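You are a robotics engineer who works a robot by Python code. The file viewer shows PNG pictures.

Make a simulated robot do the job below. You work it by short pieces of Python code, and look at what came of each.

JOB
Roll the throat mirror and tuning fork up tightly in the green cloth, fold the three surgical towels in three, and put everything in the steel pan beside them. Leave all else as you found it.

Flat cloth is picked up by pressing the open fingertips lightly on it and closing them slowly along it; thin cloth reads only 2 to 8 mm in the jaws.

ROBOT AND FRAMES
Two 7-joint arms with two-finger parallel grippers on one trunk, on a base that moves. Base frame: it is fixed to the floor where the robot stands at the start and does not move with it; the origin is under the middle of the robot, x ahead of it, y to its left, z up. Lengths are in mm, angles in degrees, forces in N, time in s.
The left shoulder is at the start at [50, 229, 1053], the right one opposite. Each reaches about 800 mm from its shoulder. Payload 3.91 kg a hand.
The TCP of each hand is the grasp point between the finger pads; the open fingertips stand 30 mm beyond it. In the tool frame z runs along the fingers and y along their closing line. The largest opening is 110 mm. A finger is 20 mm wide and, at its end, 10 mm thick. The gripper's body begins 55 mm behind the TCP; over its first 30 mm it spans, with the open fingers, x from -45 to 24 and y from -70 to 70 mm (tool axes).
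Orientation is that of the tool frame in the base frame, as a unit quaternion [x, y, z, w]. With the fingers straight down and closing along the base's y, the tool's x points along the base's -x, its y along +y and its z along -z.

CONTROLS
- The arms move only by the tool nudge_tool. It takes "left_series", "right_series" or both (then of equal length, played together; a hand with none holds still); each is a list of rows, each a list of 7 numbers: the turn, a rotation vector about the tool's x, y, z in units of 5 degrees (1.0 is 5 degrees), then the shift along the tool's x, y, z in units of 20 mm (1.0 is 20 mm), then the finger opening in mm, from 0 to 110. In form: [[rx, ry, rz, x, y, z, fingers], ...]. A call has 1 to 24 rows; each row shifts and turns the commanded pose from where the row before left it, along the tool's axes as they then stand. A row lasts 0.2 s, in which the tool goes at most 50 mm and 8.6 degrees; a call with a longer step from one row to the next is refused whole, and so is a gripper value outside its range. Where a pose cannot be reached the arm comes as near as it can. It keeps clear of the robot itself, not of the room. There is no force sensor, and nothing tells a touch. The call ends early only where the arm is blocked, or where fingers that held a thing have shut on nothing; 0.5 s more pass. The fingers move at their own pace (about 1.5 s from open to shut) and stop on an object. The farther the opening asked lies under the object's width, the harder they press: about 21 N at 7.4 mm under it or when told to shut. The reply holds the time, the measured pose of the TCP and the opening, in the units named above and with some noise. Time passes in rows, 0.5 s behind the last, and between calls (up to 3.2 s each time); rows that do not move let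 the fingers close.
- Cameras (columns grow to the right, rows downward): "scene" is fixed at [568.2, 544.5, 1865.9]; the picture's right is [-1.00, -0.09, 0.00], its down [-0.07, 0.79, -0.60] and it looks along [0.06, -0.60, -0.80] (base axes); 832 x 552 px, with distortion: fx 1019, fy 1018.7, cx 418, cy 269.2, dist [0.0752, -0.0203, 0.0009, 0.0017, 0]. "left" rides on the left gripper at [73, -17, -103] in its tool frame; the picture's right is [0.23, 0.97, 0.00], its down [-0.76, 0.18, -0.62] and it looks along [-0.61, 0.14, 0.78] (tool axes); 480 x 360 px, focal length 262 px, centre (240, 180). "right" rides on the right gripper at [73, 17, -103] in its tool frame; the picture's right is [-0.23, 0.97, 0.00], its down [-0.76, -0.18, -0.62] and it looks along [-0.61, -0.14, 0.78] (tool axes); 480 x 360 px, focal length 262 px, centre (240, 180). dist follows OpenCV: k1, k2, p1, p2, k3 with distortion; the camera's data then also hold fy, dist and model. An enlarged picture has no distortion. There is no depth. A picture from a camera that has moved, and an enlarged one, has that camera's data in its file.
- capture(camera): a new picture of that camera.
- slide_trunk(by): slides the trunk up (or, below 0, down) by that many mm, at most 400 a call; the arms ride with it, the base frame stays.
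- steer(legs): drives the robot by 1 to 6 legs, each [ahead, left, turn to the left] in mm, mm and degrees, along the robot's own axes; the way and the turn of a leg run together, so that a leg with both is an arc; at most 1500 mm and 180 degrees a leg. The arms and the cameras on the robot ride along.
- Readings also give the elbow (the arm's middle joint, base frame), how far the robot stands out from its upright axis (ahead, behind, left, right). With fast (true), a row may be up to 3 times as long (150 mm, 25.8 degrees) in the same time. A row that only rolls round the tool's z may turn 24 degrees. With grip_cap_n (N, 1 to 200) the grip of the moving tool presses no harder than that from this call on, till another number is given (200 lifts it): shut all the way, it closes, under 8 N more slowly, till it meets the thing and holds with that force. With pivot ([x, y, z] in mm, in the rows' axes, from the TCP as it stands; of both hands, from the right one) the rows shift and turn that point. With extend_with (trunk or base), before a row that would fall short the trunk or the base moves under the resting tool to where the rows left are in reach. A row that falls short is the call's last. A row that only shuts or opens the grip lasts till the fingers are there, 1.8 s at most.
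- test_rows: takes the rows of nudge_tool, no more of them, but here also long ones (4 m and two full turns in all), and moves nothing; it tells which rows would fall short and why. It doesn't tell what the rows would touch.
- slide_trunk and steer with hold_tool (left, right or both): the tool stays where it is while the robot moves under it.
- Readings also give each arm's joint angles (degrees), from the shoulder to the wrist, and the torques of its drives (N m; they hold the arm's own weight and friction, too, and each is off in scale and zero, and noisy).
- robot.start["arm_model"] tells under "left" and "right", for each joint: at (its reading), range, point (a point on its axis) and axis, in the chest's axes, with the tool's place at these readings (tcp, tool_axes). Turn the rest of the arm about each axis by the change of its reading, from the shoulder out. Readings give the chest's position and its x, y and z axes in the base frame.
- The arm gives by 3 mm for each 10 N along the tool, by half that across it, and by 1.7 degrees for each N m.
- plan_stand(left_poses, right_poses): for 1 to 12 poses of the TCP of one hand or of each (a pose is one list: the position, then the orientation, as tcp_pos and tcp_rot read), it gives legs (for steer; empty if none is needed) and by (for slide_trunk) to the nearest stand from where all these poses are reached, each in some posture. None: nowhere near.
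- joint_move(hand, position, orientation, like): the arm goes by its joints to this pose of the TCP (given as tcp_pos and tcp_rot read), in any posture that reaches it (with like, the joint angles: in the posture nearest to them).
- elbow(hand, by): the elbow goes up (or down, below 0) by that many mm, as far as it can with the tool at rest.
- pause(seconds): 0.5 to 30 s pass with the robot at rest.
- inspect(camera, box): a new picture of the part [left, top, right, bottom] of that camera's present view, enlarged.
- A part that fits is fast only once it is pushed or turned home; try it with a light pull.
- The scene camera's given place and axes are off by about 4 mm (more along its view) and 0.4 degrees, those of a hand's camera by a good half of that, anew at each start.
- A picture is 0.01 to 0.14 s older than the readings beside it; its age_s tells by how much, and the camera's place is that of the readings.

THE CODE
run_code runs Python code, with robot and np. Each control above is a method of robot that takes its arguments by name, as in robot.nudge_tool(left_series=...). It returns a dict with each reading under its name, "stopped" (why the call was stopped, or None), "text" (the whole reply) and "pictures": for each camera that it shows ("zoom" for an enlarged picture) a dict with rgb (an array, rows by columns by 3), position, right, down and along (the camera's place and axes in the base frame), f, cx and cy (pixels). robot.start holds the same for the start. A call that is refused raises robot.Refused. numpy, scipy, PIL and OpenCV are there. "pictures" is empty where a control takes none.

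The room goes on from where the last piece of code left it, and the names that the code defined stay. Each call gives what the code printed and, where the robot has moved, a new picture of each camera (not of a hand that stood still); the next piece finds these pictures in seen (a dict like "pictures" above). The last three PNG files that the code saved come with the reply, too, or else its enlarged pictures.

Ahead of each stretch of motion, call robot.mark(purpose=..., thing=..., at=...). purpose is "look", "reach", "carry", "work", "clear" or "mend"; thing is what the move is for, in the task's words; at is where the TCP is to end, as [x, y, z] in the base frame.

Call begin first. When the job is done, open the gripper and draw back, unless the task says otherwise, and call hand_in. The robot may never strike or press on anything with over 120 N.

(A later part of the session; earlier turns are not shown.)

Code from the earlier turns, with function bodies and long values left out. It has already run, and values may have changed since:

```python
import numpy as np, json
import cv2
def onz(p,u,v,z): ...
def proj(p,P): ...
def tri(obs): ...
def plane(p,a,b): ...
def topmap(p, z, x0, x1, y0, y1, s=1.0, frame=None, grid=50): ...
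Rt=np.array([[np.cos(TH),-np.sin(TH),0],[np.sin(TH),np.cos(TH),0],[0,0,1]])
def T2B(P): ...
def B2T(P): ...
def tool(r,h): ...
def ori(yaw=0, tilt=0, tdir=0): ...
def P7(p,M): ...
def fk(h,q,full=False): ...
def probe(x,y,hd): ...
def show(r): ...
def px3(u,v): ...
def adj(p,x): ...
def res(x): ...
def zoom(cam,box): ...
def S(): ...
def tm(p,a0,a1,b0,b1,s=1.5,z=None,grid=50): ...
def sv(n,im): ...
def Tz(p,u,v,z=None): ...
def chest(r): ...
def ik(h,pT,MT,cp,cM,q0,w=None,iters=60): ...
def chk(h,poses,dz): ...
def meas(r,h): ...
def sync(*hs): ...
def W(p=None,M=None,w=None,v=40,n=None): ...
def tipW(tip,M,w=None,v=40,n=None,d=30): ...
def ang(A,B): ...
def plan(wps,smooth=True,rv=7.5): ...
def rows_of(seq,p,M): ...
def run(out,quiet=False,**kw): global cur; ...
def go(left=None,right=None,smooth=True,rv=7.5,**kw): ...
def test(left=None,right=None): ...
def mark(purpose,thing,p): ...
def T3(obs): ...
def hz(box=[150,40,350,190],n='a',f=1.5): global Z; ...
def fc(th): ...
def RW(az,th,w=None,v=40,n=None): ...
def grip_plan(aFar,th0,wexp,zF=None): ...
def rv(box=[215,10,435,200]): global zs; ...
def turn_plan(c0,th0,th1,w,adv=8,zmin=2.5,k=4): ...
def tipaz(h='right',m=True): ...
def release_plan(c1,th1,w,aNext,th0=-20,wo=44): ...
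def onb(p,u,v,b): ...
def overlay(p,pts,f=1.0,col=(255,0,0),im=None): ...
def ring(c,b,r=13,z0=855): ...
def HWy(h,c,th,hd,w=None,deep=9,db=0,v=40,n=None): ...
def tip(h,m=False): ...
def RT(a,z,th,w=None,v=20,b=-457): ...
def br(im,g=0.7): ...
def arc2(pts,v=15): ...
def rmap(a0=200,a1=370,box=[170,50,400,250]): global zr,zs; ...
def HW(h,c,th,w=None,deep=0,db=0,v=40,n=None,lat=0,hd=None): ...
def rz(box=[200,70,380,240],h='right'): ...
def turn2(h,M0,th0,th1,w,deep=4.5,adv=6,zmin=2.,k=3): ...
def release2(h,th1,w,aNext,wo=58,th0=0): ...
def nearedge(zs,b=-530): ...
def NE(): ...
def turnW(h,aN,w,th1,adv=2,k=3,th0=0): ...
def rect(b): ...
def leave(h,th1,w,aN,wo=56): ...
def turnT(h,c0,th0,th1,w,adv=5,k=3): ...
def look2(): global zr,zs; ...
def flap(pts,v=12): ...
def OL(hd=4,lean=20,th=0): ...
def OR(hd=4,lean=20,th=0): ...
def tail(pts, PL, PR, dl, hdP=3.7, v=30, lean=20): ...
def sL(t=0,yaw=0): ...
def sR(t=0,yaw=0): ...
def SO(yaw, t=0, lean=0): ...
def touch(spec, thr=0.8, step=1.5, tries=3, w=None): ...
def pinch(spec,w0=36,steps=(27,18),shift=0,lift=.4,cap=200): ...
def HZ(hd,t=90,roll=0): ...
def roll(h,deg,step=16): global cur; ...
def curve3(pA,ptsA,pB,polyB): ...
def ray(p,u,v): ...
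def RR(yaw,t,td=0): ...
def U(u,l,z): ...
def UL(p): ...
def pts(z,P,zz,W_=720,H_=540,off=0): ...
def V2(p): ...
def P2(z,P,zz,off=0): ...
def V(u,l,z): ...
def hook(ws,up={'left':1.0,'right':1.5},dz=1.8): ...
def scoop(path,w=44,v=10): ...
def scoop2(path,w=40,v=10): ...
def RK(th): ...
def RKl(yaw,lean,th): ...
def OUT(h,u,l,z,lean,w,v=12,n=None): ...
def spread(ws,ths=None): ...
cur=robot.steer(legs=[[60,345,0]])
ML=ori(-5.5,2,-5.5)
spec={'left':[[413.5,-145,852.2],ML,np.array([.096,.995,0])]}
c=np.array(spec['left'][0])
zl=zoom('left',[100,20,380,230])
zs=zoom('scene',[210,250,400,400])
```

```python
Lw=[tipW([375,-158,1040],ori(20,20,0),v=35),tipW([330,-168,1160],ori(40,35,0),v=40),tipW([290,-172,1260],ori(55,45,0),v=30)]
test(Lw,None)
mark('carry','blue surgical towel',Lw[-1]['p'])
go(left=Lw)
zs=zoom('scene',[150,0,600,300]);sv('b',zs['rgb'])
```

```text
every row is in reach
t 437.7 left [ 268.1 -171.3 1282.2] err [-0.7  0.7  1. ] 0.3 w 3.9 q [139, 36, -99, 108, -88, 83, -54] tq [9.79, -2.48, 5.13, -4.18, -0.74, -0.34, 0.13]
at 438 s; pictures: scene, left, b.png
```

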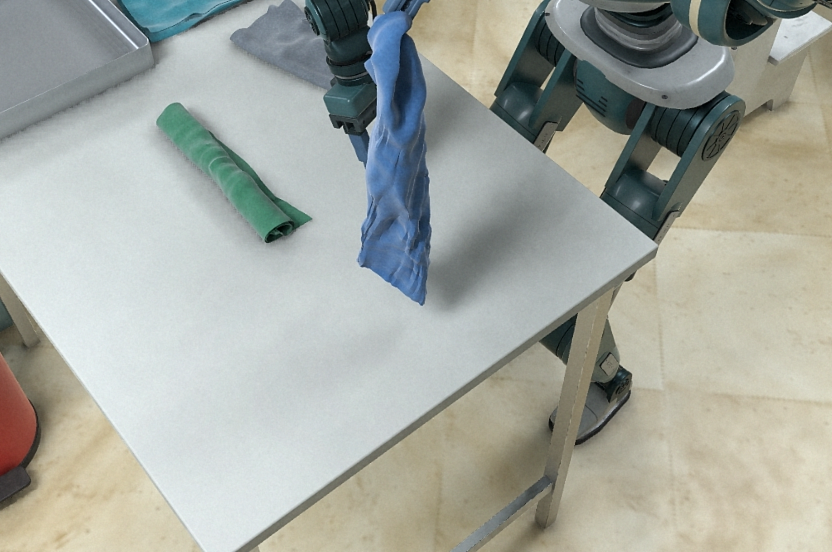

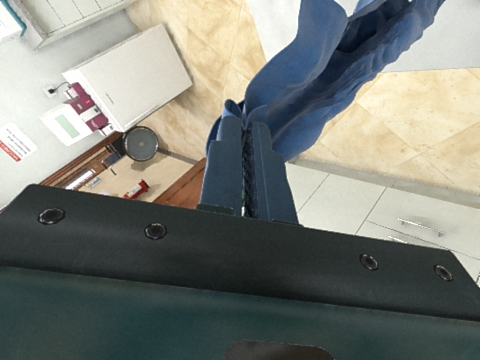

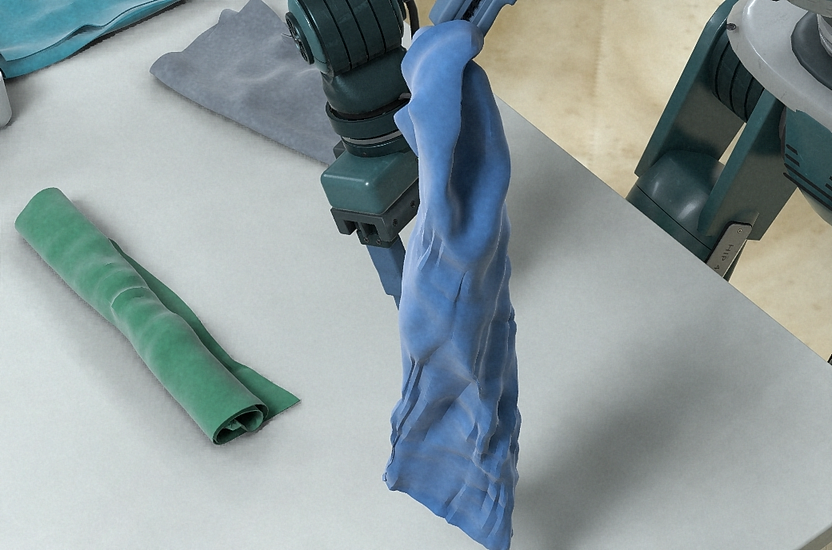

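```python
z1=zoom('scene',[330,0,480,150]);z2=zoom('scene',[330,160,480,310])
print(z1['rgb'].shape)
sv('a',z1['rgb']);sv('b',z2['rgb'])
zl=zoom('left',[190,0,450,195]);pr=robot.capture(camera='right')['pictures']['right']
sv('c',cv2.resize(zl['rgb'],None,fx=2,fy=2,interpolation=cv2.INTER_CUBIC))
```

```text
(550, 832, 3)
at 442 s; pictures: a.png, b.png, c.png
```

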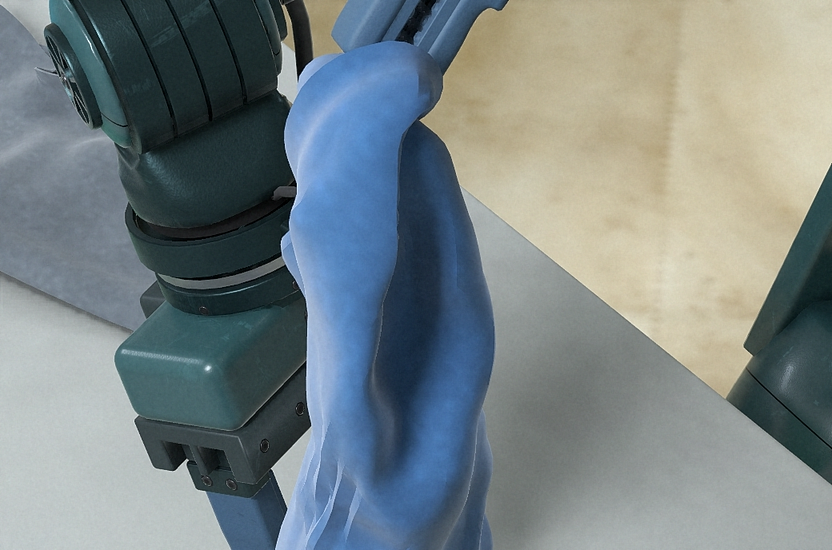

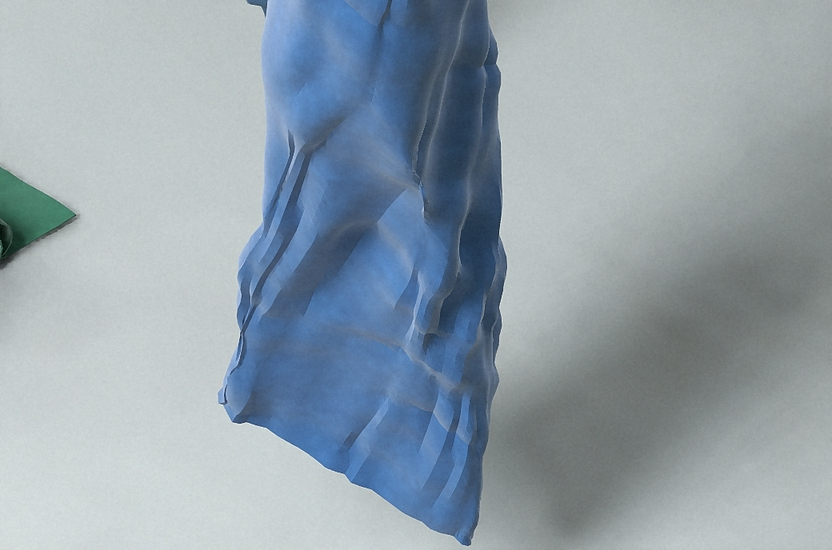

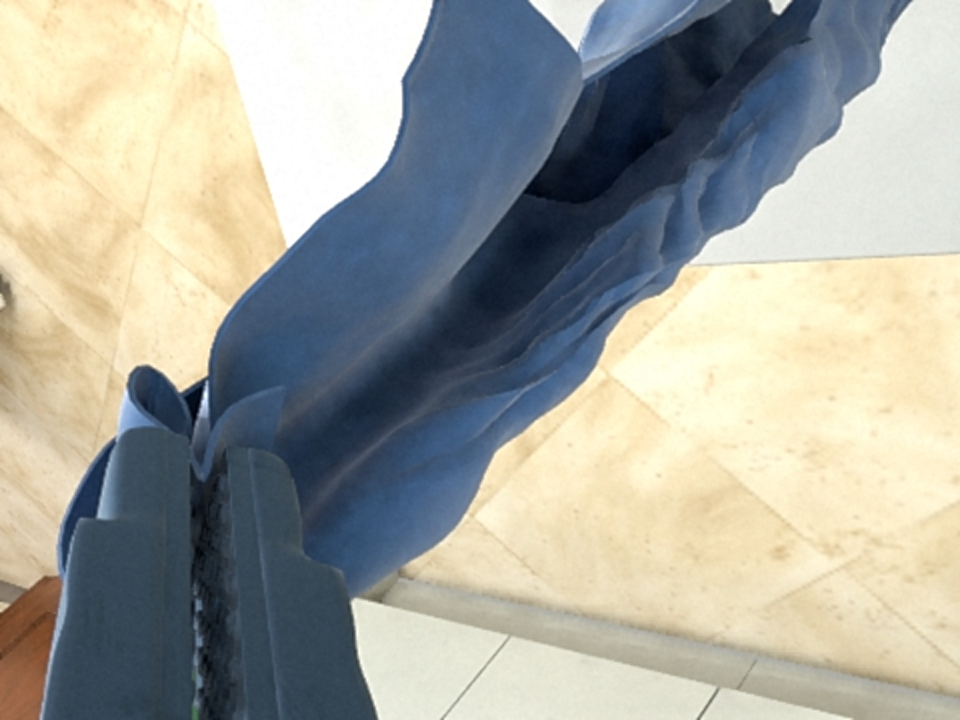

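```python
for z in (880,900,920): print(z,[Tz(z2,u,v,z)[:2].round().tolist() for u,v in [(222,400),(237,420),(345,475),(468,543)]])
Lw=[tipW([290,-172,1335],ori(55,50,0),v=14)]
Rw=[tipW([255,-345,975],HZ(75,75),40,v=25)]
test(Lw,Rw)
```

```text
880 [[332.0, -207.0], [334.0, -197.0], [321.0, -157.0], [307.0, -110.0]]
900 [[341.0, -194.0], [342.0, -185.0], [329.0, -145.0], [316.0, -99.0]]
920 [[350.0, -181.0], [351.0, -172.0], [338.0, -133.0], [326.0, -88.0]]
every row is in reach
at 442 s; pictures: scene
```

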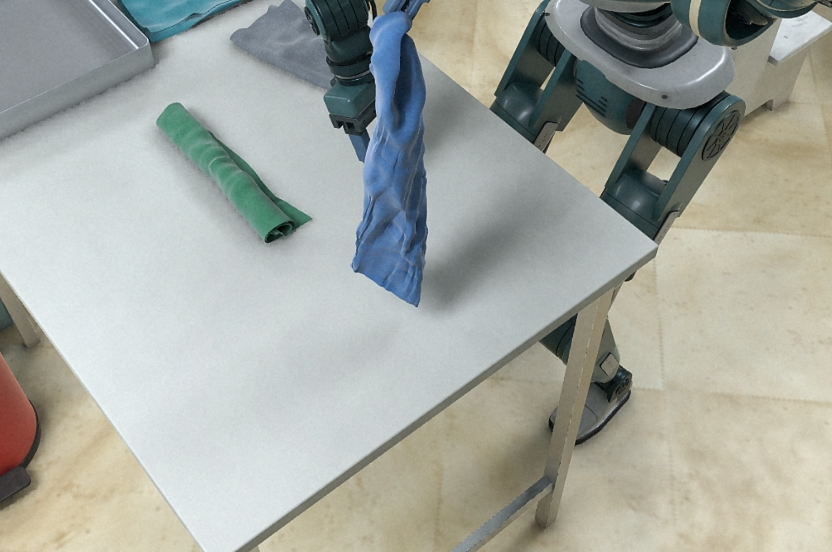

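```python
Rw=[tipW([262,-305,925],HZ(68,62),40,v=25)]
test(None,Rw)
mark('reach','blue surgical towel',Rw[-1]['p'])
go(right=Rw,rv=8.3)
zr=zoom('right',[100,0,380,210]);sv('a',cv2.resize(zr['rgb'],None,fx=2,fy=2,interpolation=cv2.INTER_CUBIC))
z2=zoom('scene',[300,180,500,330]);sv('b',z2['rgb'])
```

```text
every row is in reach
t 443.6 right [ 252.3 -329.4  940.1] err [0.2 0.2 1. ] 0.2 w 39.6 q [67, 50, -88, 114, -102, 20, -10] tq [10.19, 1.47, 5.43, 2.41, -0.25, -0.75, 0.09]
at 444 s; pictures: scene, right, a.png, b.png
```

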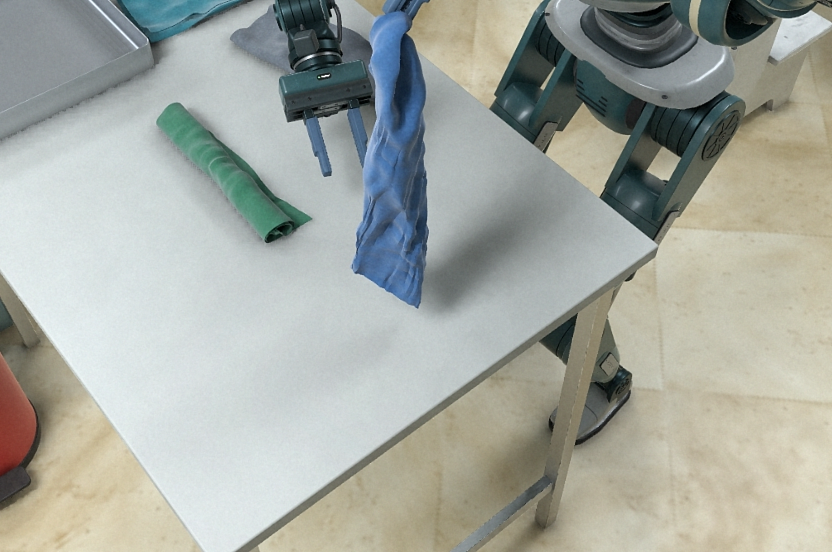

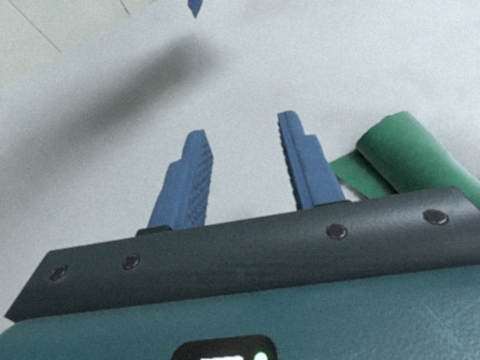

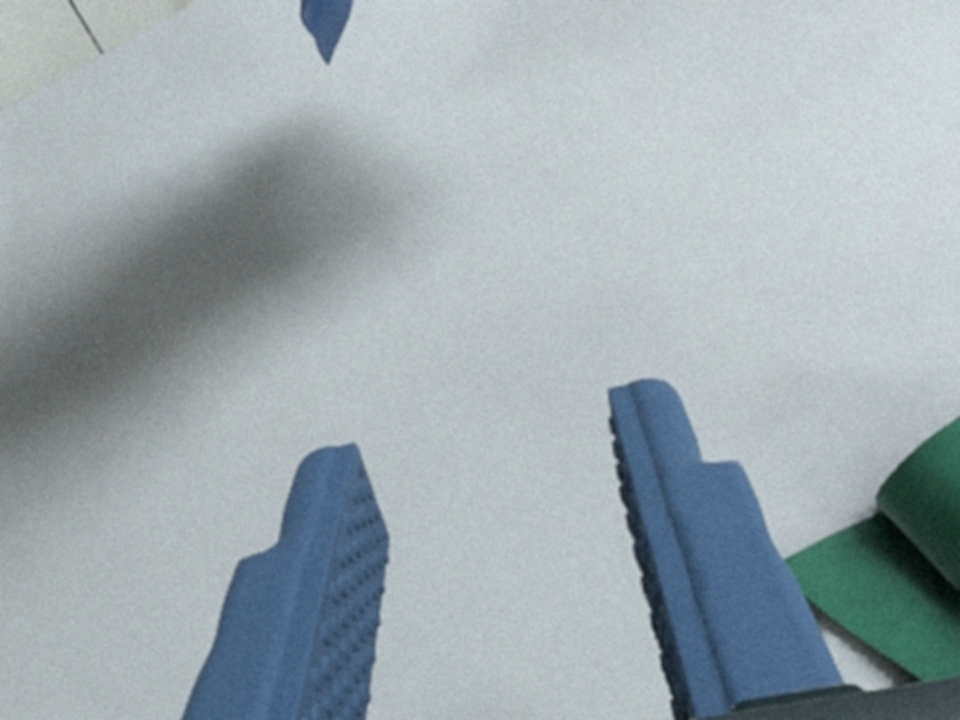

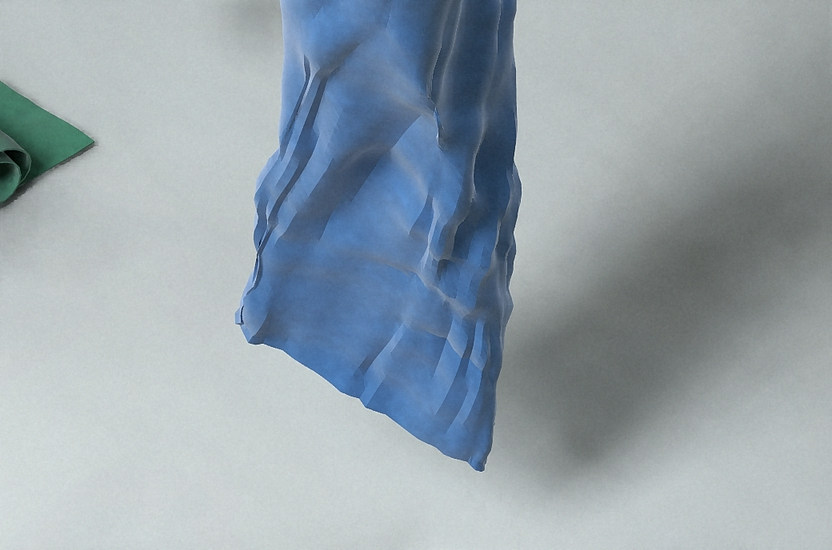

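```python
pr=robot.capture(camera='right')['pictures']['right'];pl=robot.capture(camera='left')['pictures']['left']
for z in (865,880,900,920): print(z,Tz(zr,164,32,z)[:2].round(),'scene',[Tz(z2,u,v,z)[:2].round().tolist() for u,v in [(238,320),(250,342),(482,470)]])
print(T3([(zr,164,32),(z2,482,470)]),T3([(zr,164,32),(z2,250,342)]))
zl=zoom('left',[300,0,480,135]);zr2=zoom('right',[140,0,260,90])
sv('a',np.hstack([cv2.resize(z['rgb'],None,fx=1.5,fy=1.5,interpolation=cv2.INTER_CUBIC) for z in (zl,zr2)]))
```

```text
865 [301. -96.] scene [[325.0, -220.0], [327.0, -210.0], [302.0, -119.0]]
880 [ 296. -119.] scene [[331.0, -210.0], [334.0, -200.0], [308.0, -110.0]]
900 [ 290. -150.] scene [[340.0, -197.0], [343.0, -187.0], [318.0, -100.0]]
920 [ 285. -181.] scene [[349.0, -184.0], [351.0, -175.0], [327.0, -89.0]]
(array([ 301.5, -112.9,  874.1]), array([4.2, 4.2])) (array([ 314.7, -178.3,  906.1]), array([30., 30.]))
at 444 s; pictures: a.png
```

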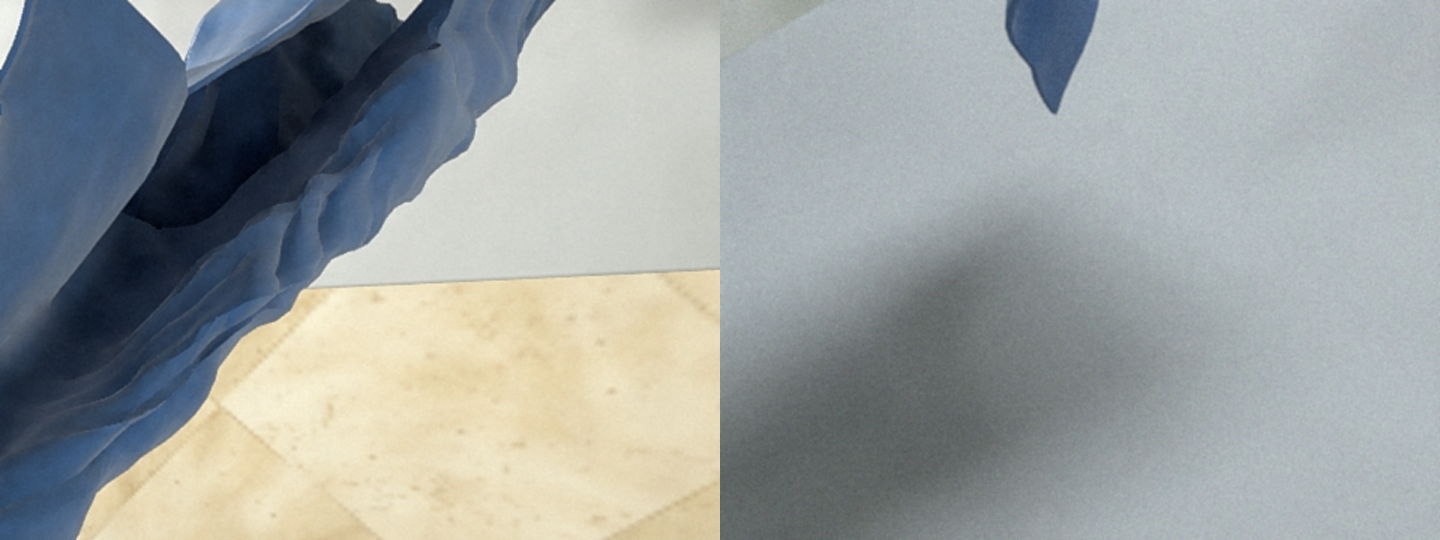

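```python
def ray(p,u,v):
    a=Tz(p,u,v,900.);o=B2T(p['position']);d=a-o;d/=np.linalg.norm(d)
    return o,d
def edge_dir(p1,a1,b1,p2,a2,b2):
    n1=np.cross(ray(p1,*a1)[1],ray(p1,*b1)[1]);n2_=np.cross(ray(p2,*a2)[1],ray(p2,*b2)[1]);d=np.cross(n1,n2_);d/=np.linalg.norm(d);return d*np.sign(d[2])
q=lambda u,v:((u-720)/1.5,v/1.5)
for nm,b in (('right edge',q(1097,2)),('left edge',q(1007,20))):
    for nm2,b2 in (('bottom',(420,438)),('side',(495,400))):
        print(nm,nm2,edge_dir(zr2,q(1055,112),b,z2,(482,470),b2).round(2))
print(B2T(pr['position']))
```

```text
Traceback (most recent call last):
  File "code222", line 2, in ray
    a=Tz(p,u,v,900.);o=B2T(p['position']);d=a-o;d/=np.linalg.norm(d)
  File "code15", line 9, in Tz
    def Tz(p,u,v,z=None): return B2T(onz(p,u,v,ZT+1 if z is None else z))
                                     ~~~^^^^^^^^^^^^^^^^^^^^^^^^^^^^^^^^
  File "code2", line 13, in onz
    o,d=ray(p,u,v); return o+d*(z-o[2])/d[2]
        ~~~^^^^^^^
  File "code222", line 2, in ray
    a=Tz(p,u,v,900.);o=B2T(p['position']);d=a-o;d/=np.linalg.norm(d)
RecursionError: maximum recursion depth exceeded
at 444 s; pictures: none, as the robot has not moved
```

```python
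import linecache
src=''.join(linecache.getlines('code2'))
exec(src[:src.index('def onz')])
def rayT(p,u,v):
    o,d=ray(p,u,v);return B2T(o),Rt.T@d
def edge_dir(p1,a1,b1,p2,a2,b2):
    n1=np.cross(rayT(p1,*a1)[1],rayT(p1,*b1)[1]);nn=np.cross(rayT(p2,*a2)[1],rayT(p2,*b2)[1]);d=np.cross(n1,nn);d/=np.linalg.norm(d);return d*np.sign(d[2])
qq=lambda u,v:((u-720)/1.5,v/1.5)
for nm,b in (('right edge',qq(1097,2)),('left edge',qq(1007,20))):
    for nm2,b2 in (('bottom',(420,438)),('side',(495,400))):
        print(nm,nm2,edge_dir(zr2,qq(1055,112),b,z2,(482,470),b2).round(2))
print(B2T(pr['position']))
```

```text
right edge bottom [ 0.57 -0.27  0.77]
right edge side [0.73 0.67 0.15]
left edge bottom [0.04 0.87 0.49]
left edge side [-0.11  0.04  0.99]
[ 246.42671324 -386.71669863 1052.5       ]
at 444 s; pictures: none, as the robot has not moved
```

```python
Lw=[tipW([240,-195,1390],ori(-10,62,0),v=14)]
Rw=[tipW([272,-285,1000],HZ(74,108),40,v=25)]
test(Lw,Rw)
test(Lw,Rw+[tipW([295,-185,1020],HZ(74,112),40,v=25)])
```

```text
every row is in reach
Traceback (most recent call last):
  File "code225", line 4, in <module>
    test(Lw,Rw+[tipW([295,-185,1020],HZ(74,112),40,v=25)])
    ~~~~^^^^^^^^^^^^^^^^^^^^^^^^^^^^^^^^^^^^^^^^^^^^^^^^^^
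  File "code17", line 59, in test
    print(robot.test_rows(**args)['text'])
          ~~~~~~~~~~~~~~~^^^^^^^^
Refused: give rows for one hand, or as many for the one as for the other
at 444 s; pictures: scene
```

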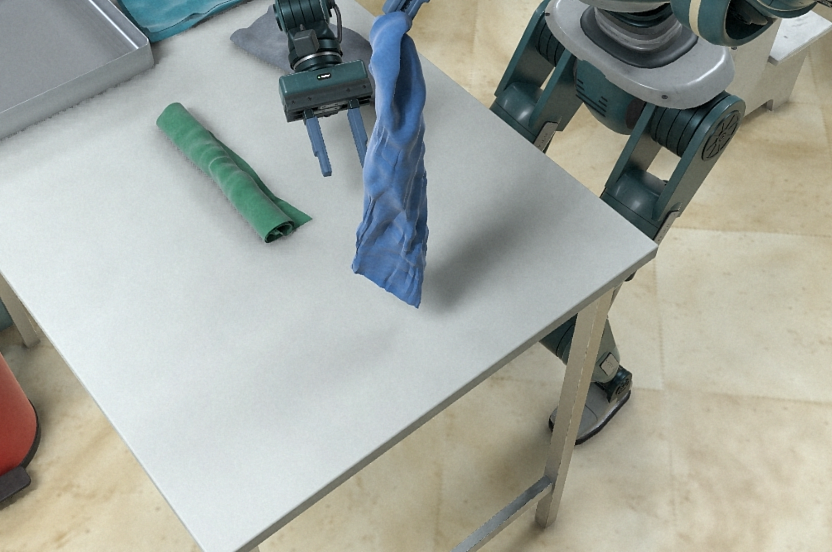

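```python
Lw=[tipW([268,-182,1335],ori(25,54,0),v=14),tipW([242,-195,1415],ori(-8,62,0),v=12)]
Rw=[tipW([265,-305,985],HZ(71,84),40,v=25),tipW([272,-295,1028],HZ(74,104),40,v=25)]
test(Lw,Rw)
mark('reach','blue surgical towel',Rw[-1]['p'])
go(left=Lw,right=Rw,rv=5)
print(B2T(cur['right_elbow']))
zr=zoom('right',[100,0,380,210]);sv('a',cv2.resize(zr['rgb'],None,fx=2,fy=2,interpolation=cv2.INTER_CUBIC))
z2=zoom('scene',[270,50,520,240]);sv('b',z2['rgb'])
```

```text
every row is in reach
t 447.0 left [ 214.6 -194.8 1430.1] err [-0.9  0.2  1. ] 0.4 w 3.8 q [153, 31, -92, 99, -90, 88, -119] tq [7.48, -1.47, 3.56, -4.32, -0.95, -0.53, 0.13]
t 447.0 right [ 264.3 -322.4 1020.5] err [ 0.3  0.5 -0.2] 0.2 w 39.6 q [25, 32, -38, 103, -42, 34, -89] tq [9.62, 2.26, 3.41, 5.33, 0.28, 0.02, 0.11]
[ -23.97091988 -677.3375857   927.2       ]
at 448 s; pictures: scene, right, left, a.png, b.png
```

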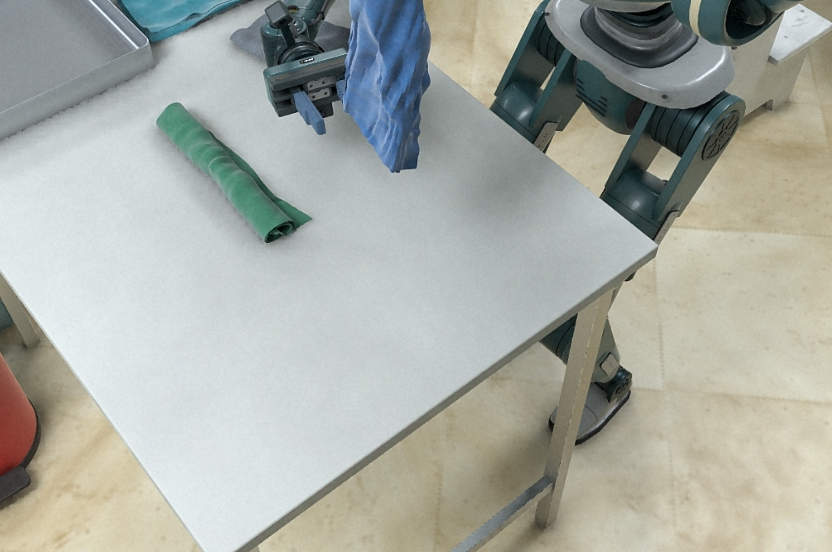

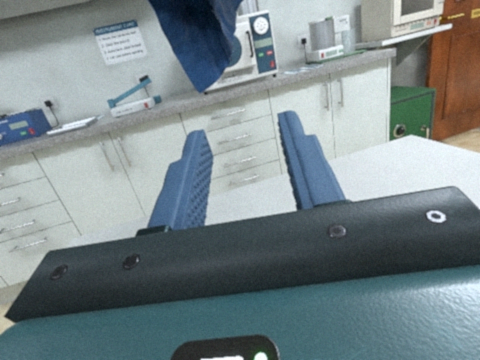

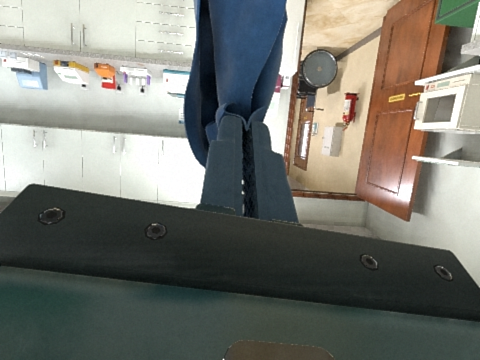

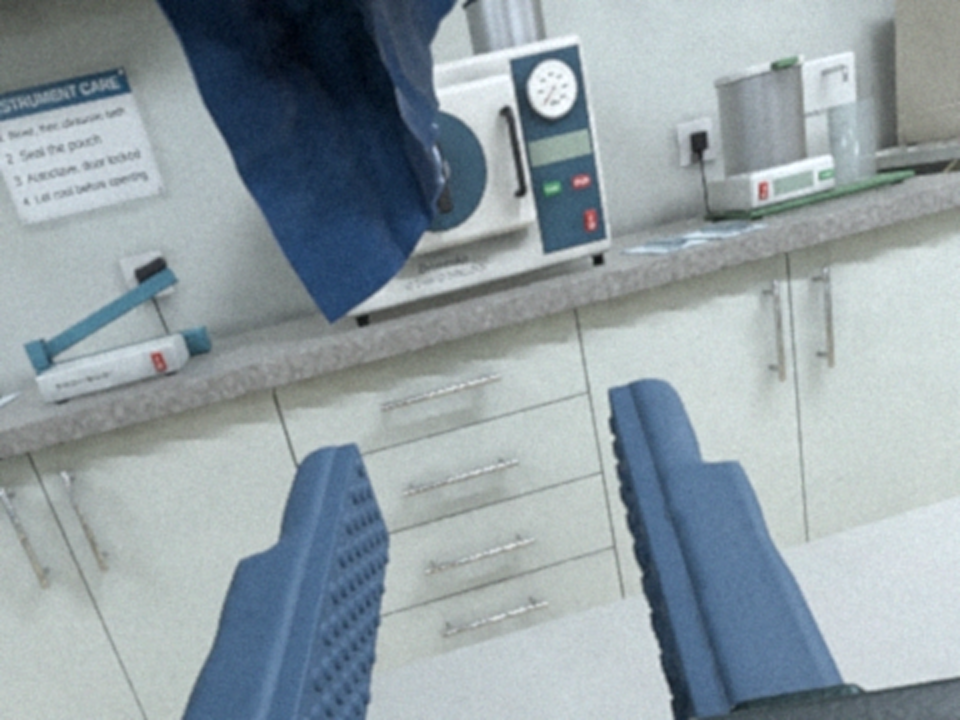

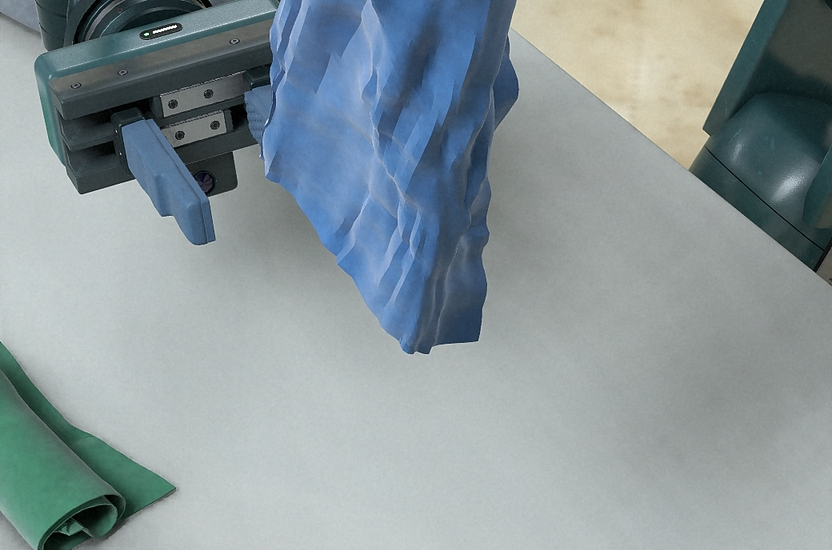

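```python
zr=zoom('right',[120,0,280,120]);sv('a',cv2.resize(zr['rgb'],None,fx=2,fy=2,interpolation=cv2.INTER_CUBIC))
z2=zoom('scene',[320,80,470,190]);sv('b',z2['rgb'])
```

```text
at 449 s; pictures: a.png, b.png
```

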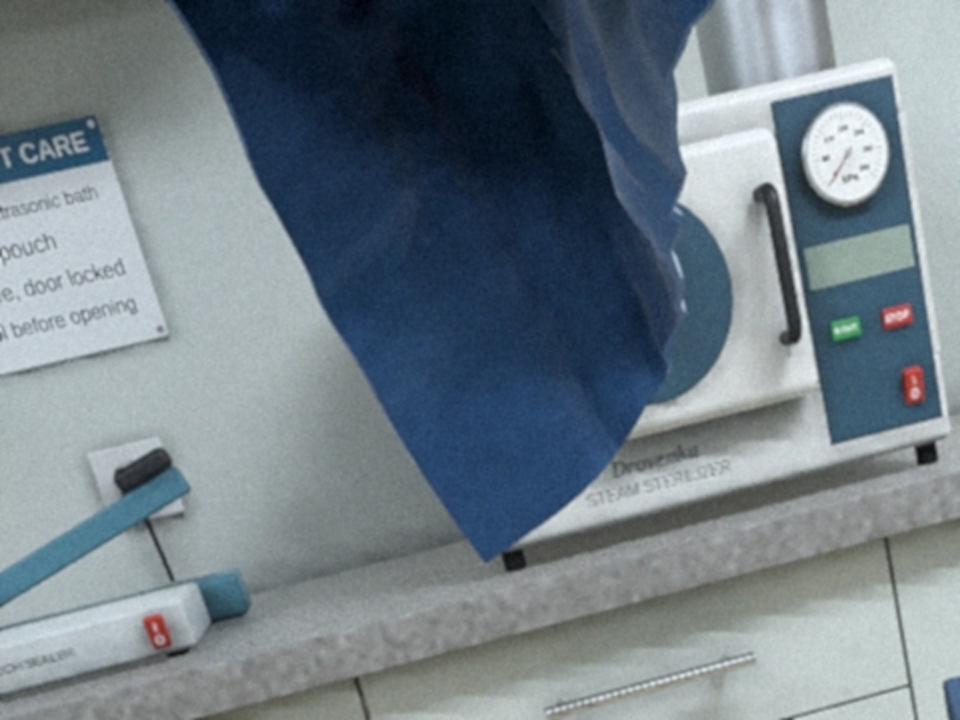

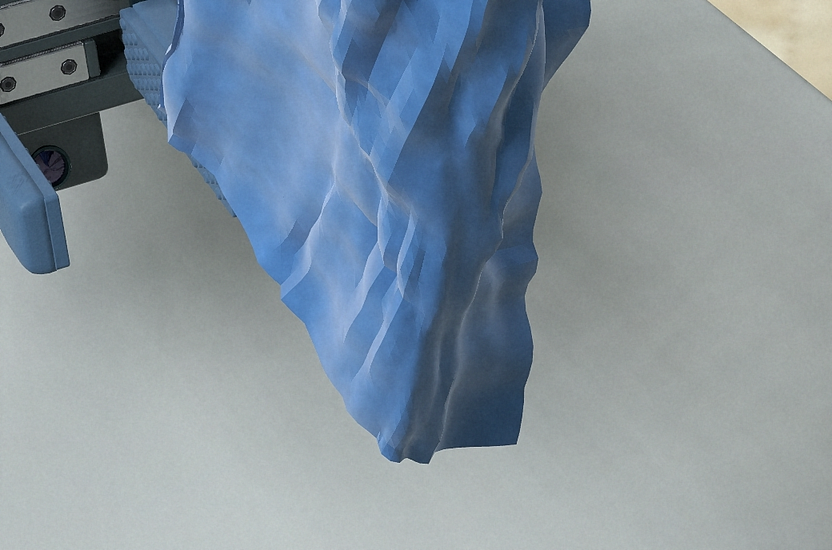

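```python
print('corner',T3([(zr,487/2,562/2),(z2,517,444)]))
print('fold',T3([(zr,662/2,390/2),(z2,398,462)]),T3([(zr,640/2,420/2),(z2,432,462)]))
print('long',edge_dir(zr,(487/2,562/2),(330/2,320/2),z2,(517,444),(530,330)).round(2),'short',edge_dir(zr,(487/2,562/2),(610/2,465/2),z2,(517,444),(440,450)).round(2))
print(tip('right',1),B2T(zr['position']))
```

```text
corner (array([ 264.9, -166.1, 1046.1]), array([0.8, 0.8]))
fold (array([ 299.5, -164.7, 1064.9]), array([0.6, 0.6])) (array([ 293.9, -162. , 1061.9]), array([1., 1.]))
long [-0.32 -0.22  0.92] short [ 0.9  -0.17  0.39]
[ 272.32220897 -294.4234995  1027.63763079] [ 247.2045307  -437.98194027 1067.4       ]
at 449 s; pictures: none, as the robot has not moved
```

```python
D=np.array([265,-166,1046.]);hg=32;g=np.array([np.cos(np.radians(hg)),np.sin(np.radians(hg)),0])
MG=HZ(hg,94);tg=D+17*g+[0,-6,9]
Rw=[tipW([240,-245,1045],HZ(50,97),42,v=25),tipW(tg-48*g,MG,42,v=20)]
test(None,Rw+[tipW(tg,MG)])
mark('reach','blue surgical towel',tg-30*MG[:,2])
go(right=Rw,rv=7)
print(B2T(cur['right_elbow']))
zr=zoom('right',[130,0,350,165]);sv('a',cv2.resize(zr['rgb'],None,fx=2,fy=2,interpolation=cv2.INTER_CUBIC))
z2=zoom('scene',[320,80,470,190]);sv('b',z2['rgb'])
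```

```text
every row is in reach
t 450.7 right [ 213.3 -203.6 1052.6] err [-0.1  0.6 -0.3] 0.3 w 42.6 q [49, 17, -82, 124, -34, -67, -106] tq [8.81, -2.39, 3.93, 3.55, -1.21, 0.43, 0.11]
[  79.97377695 -594.74751366  967.8       ]
at 451 s; pictures: scene, right, a.png, b.png
```

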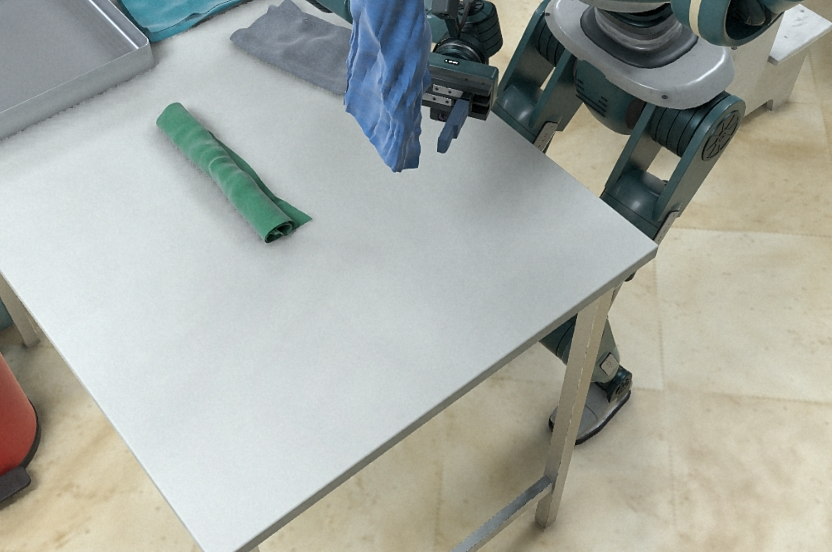

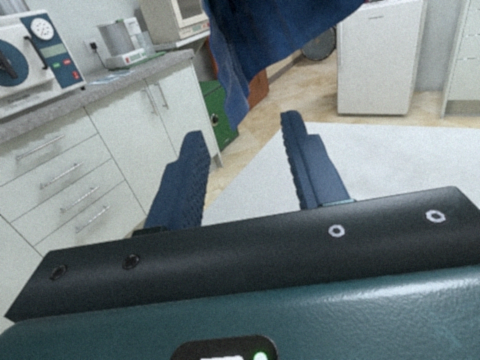

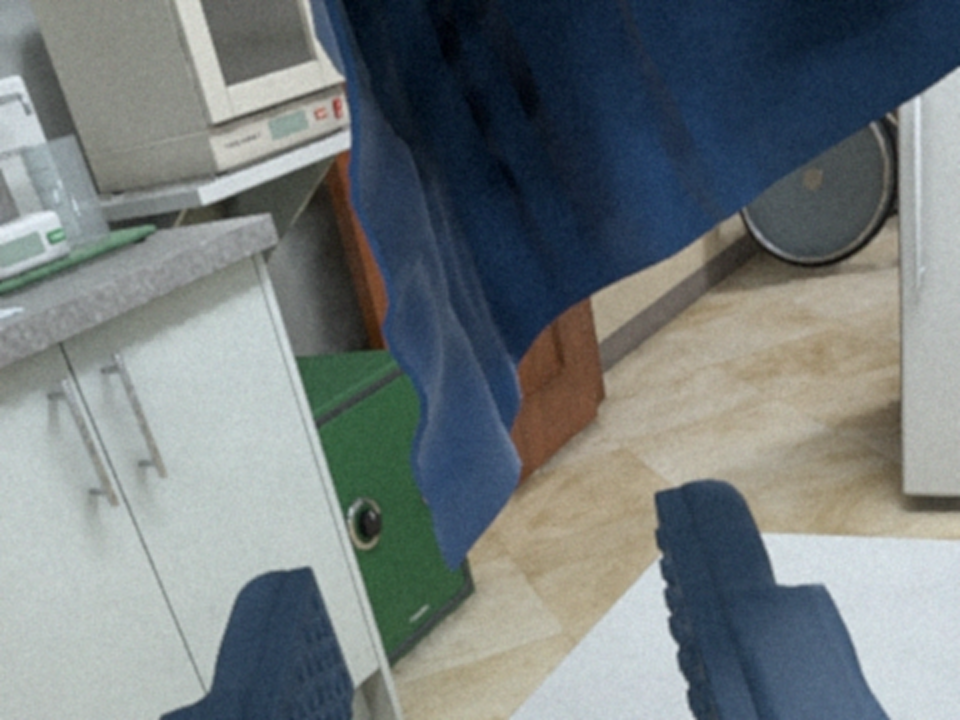

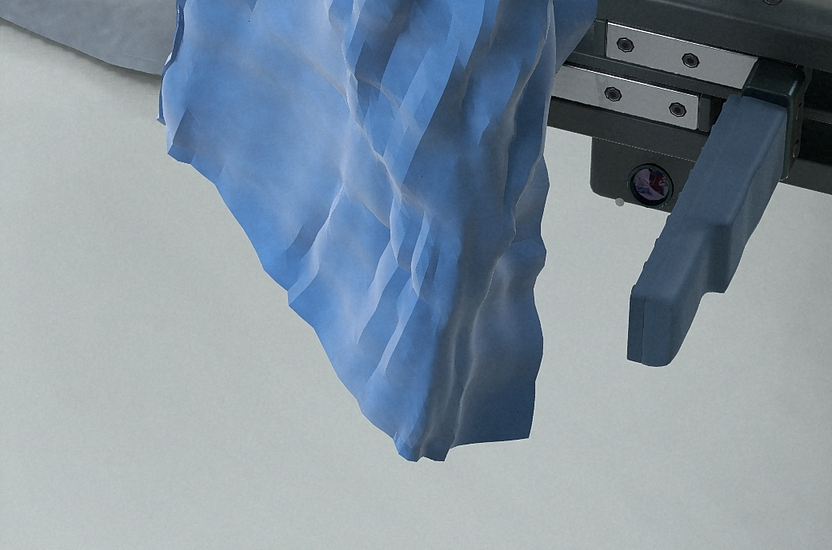

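```python
D2,e=T3([(zr,455/2,570/2),(z2,530,437)]);print(D2,e)
D=(D+D2)/2;tg=D+20*g+np.array([g[1],-g[0],0])*5+[0,0,10]
mark('reach','blue surgical towel',tg-30*MG[:,2])
go(right=[tipW(tg-12*g,MG,42,v=18),tipW(tg,MG,24,n=1),W(w=0,n=1),W(n=1)],grip_cap_n=200)
zr=zoom('right',[150,30,330,165]);sv('a',cv2.resize(zr['rgb'],None,fx=2,fy=2,interpolation=cv2.INTER_CUBIC))
z2=zoom('scene',[350,100,470,190]);sv('b',z2['rgb'])
```

```text
[ 262.  -164.7 1046.5] [0.9 0.9]
t 453.3 right [ 257.3 -174.4 1054.5] err [-0.4  0.4  0.3] 0.2 w 2.0 q [52, 12, -80, 113, -31, -61, -104] tq [10.11, -3.02, 4.5, 3.81, -1.09, 0.33, 0.07]
at 454 s; pictures: scene, right, a.png, b.png
```

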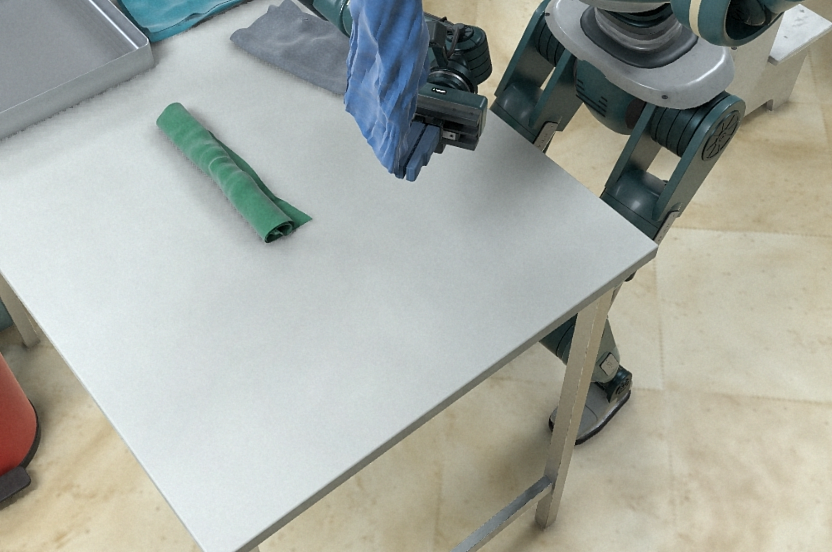

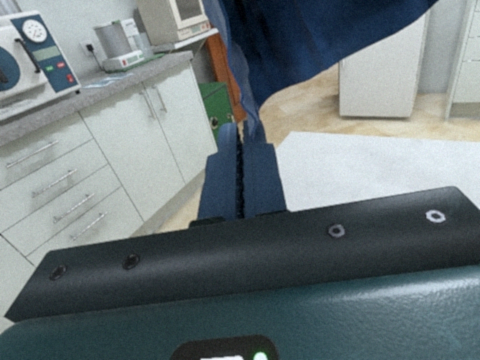

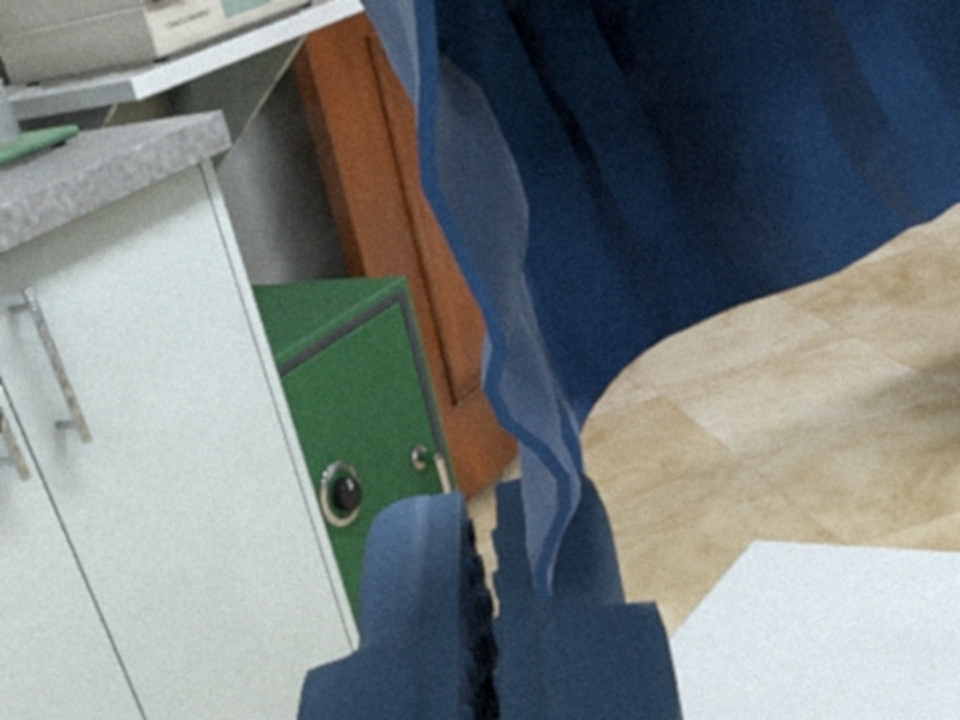

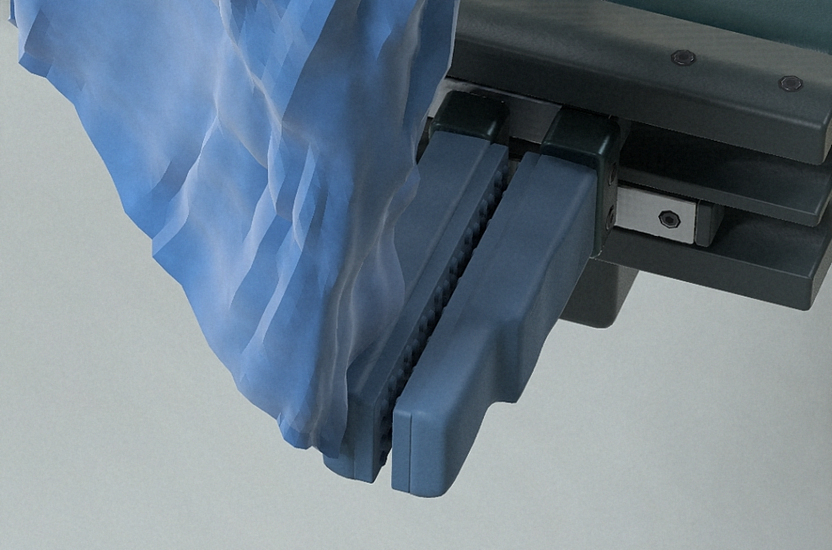

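```python
mark('mend','blue surgical towel',tg-30*MG[:,2])
go(right=[tipW(tg+[0,0,-16]-6*g,MG,20,v=10),tipW(tg+[0,0,-24]-10*g,MG,50,v=8),W(n=1)])
zr=zoom('right',[150,10,330,145]);sv('a',cv2.resize(zr['rgb'],None,fx=2,fy=2,interpolation=cv2.INTER_CUBIC))
z2=zoom('scene',[350,100,470,190]);sv('b',z2['rgb'])
```

```text
t 454.6 right [ 248.7 -179.8 1030.6] err [-0.6  0.3  0.4] 0.3 w 50.3 q [49, 14, -82, 113, -36, -60, -102] tq [9.81, -2.35, 4.33, 4.27, -1.15, 0.24, 0.1]
at 455 s; pictures: scene, right, a.png, b.png
```

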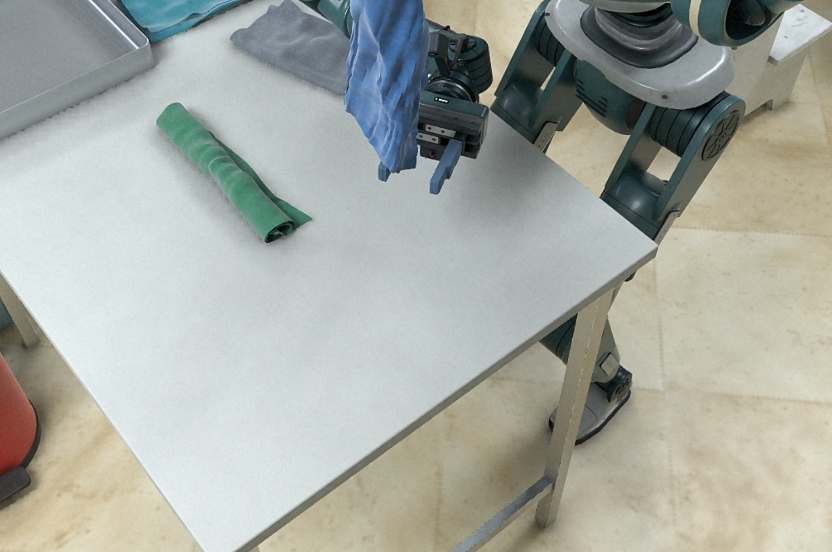

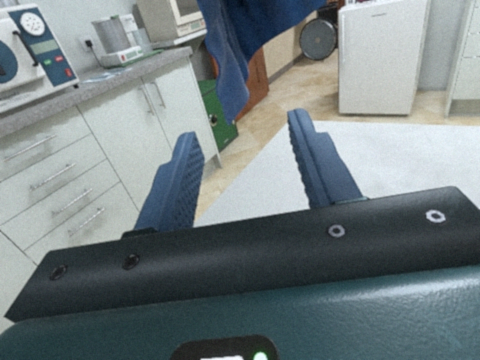

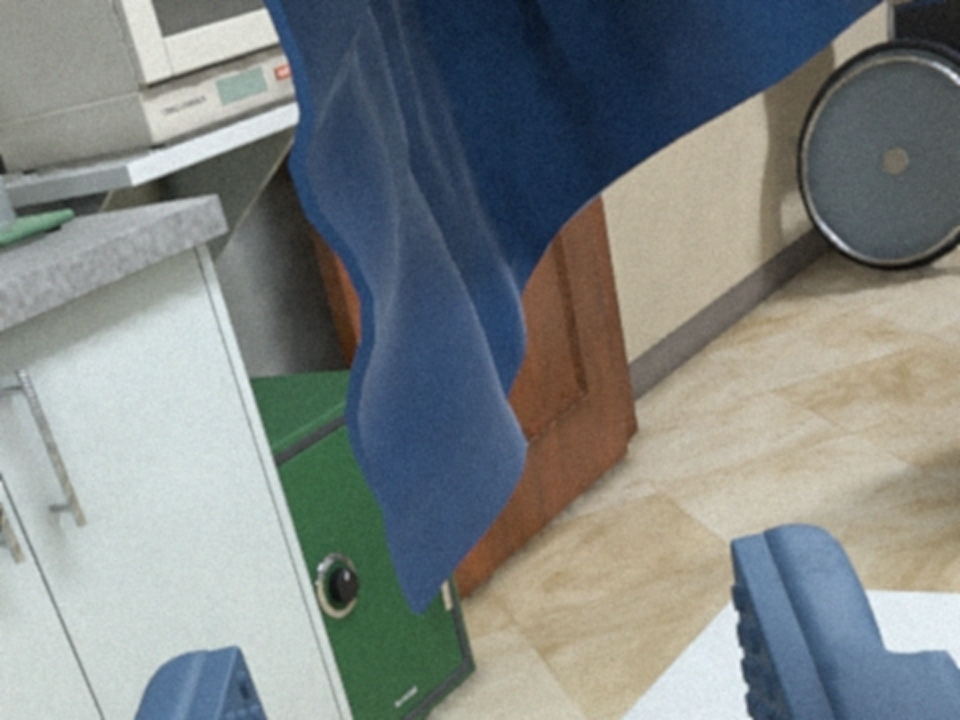

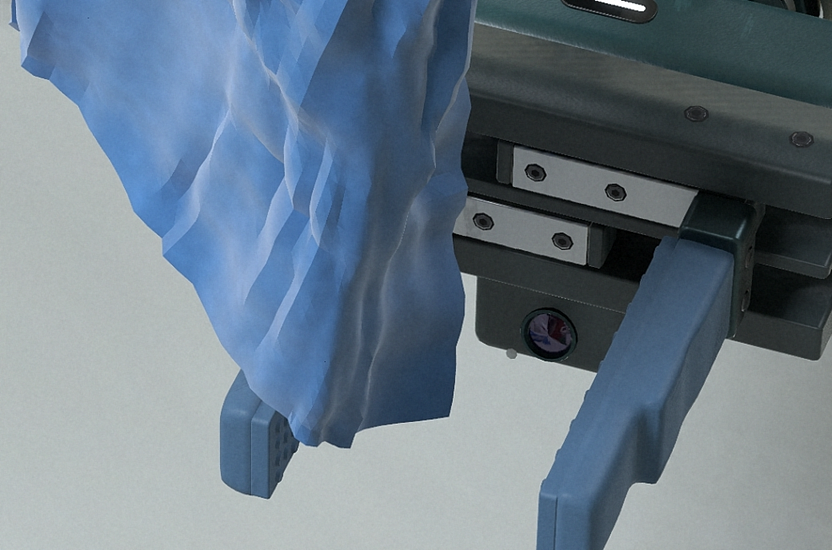

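```python
Mh=meas(cur,'right')[1];tp=tip('right',1)
def rel(o):
    X,e=T3(o);return (Mh.T@(X-tp)).round(1),e
print('corner',rel([(zr,418/2,612/2),(z2,450,416)]))
print('R finger top',rel([(zr,733/2,541/2),(z2,270,420)]),'L finger top',rel([(zr,238/2,648/2),(z2,540,487)]))
print('bulge',rel([(zr,525/2,455/2),(z2,365,428)]),rel([(zr,520/2,380/2),(z2,350,447)]),rel([(zr,520/2,290/2),(z2,305,443)]))
```

```text
corner (array([13.9, -3.9, -8.2]), array([1.1, 1.1]))
R finger top (array([10.4, 27.5,  0.3]), array([1.1, 1.1])) L finger top (array([ 10.3, -24.2,   0. ]), array([1.6, 1.6]))
bulge (array([20.9,  7.9,  7.1]), array([0.3, 0.3])) (array([25. ,  8. , 16.9]), array([0.2, 0.2])) (array([31.8, 11.5, 25.8]), array([1.7, 1.7]))
at 455 s; pictures: none, as the robot has not moved
```

```python
tg=tip('right')+MG@np.array([27,3,12.])
mark('reach','blue surgical towel',tg-30*MG[:,2])
go(right=[tipW(tg,MG,50,v=12),W(n=1),W(w=0,n=1),W(n=1)],grip_cap_n=200)
zr=zoom('right',[150,30,330,165]);sv('a',cv2.resize(zr['rgb'],None,fx=2,fy=2,interpolation=cv2.INTER_CUBIC))
z2=zoom('scene',[350,100,470,190]);sv('b',z2['rgb'])
```

```text
t 457.0 right [ 259.5 -177.2 1058.5] err [0.1 0.1 0.6] 0.4 w 2.0 q [53, 13, -79, 114, -30, -61, -104] tq [10.33, -2.57, 4.44, 3.68, -1.11, 0.35, 0.07]
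at 457 s; pictures: scene, right, a.png, b.png
```

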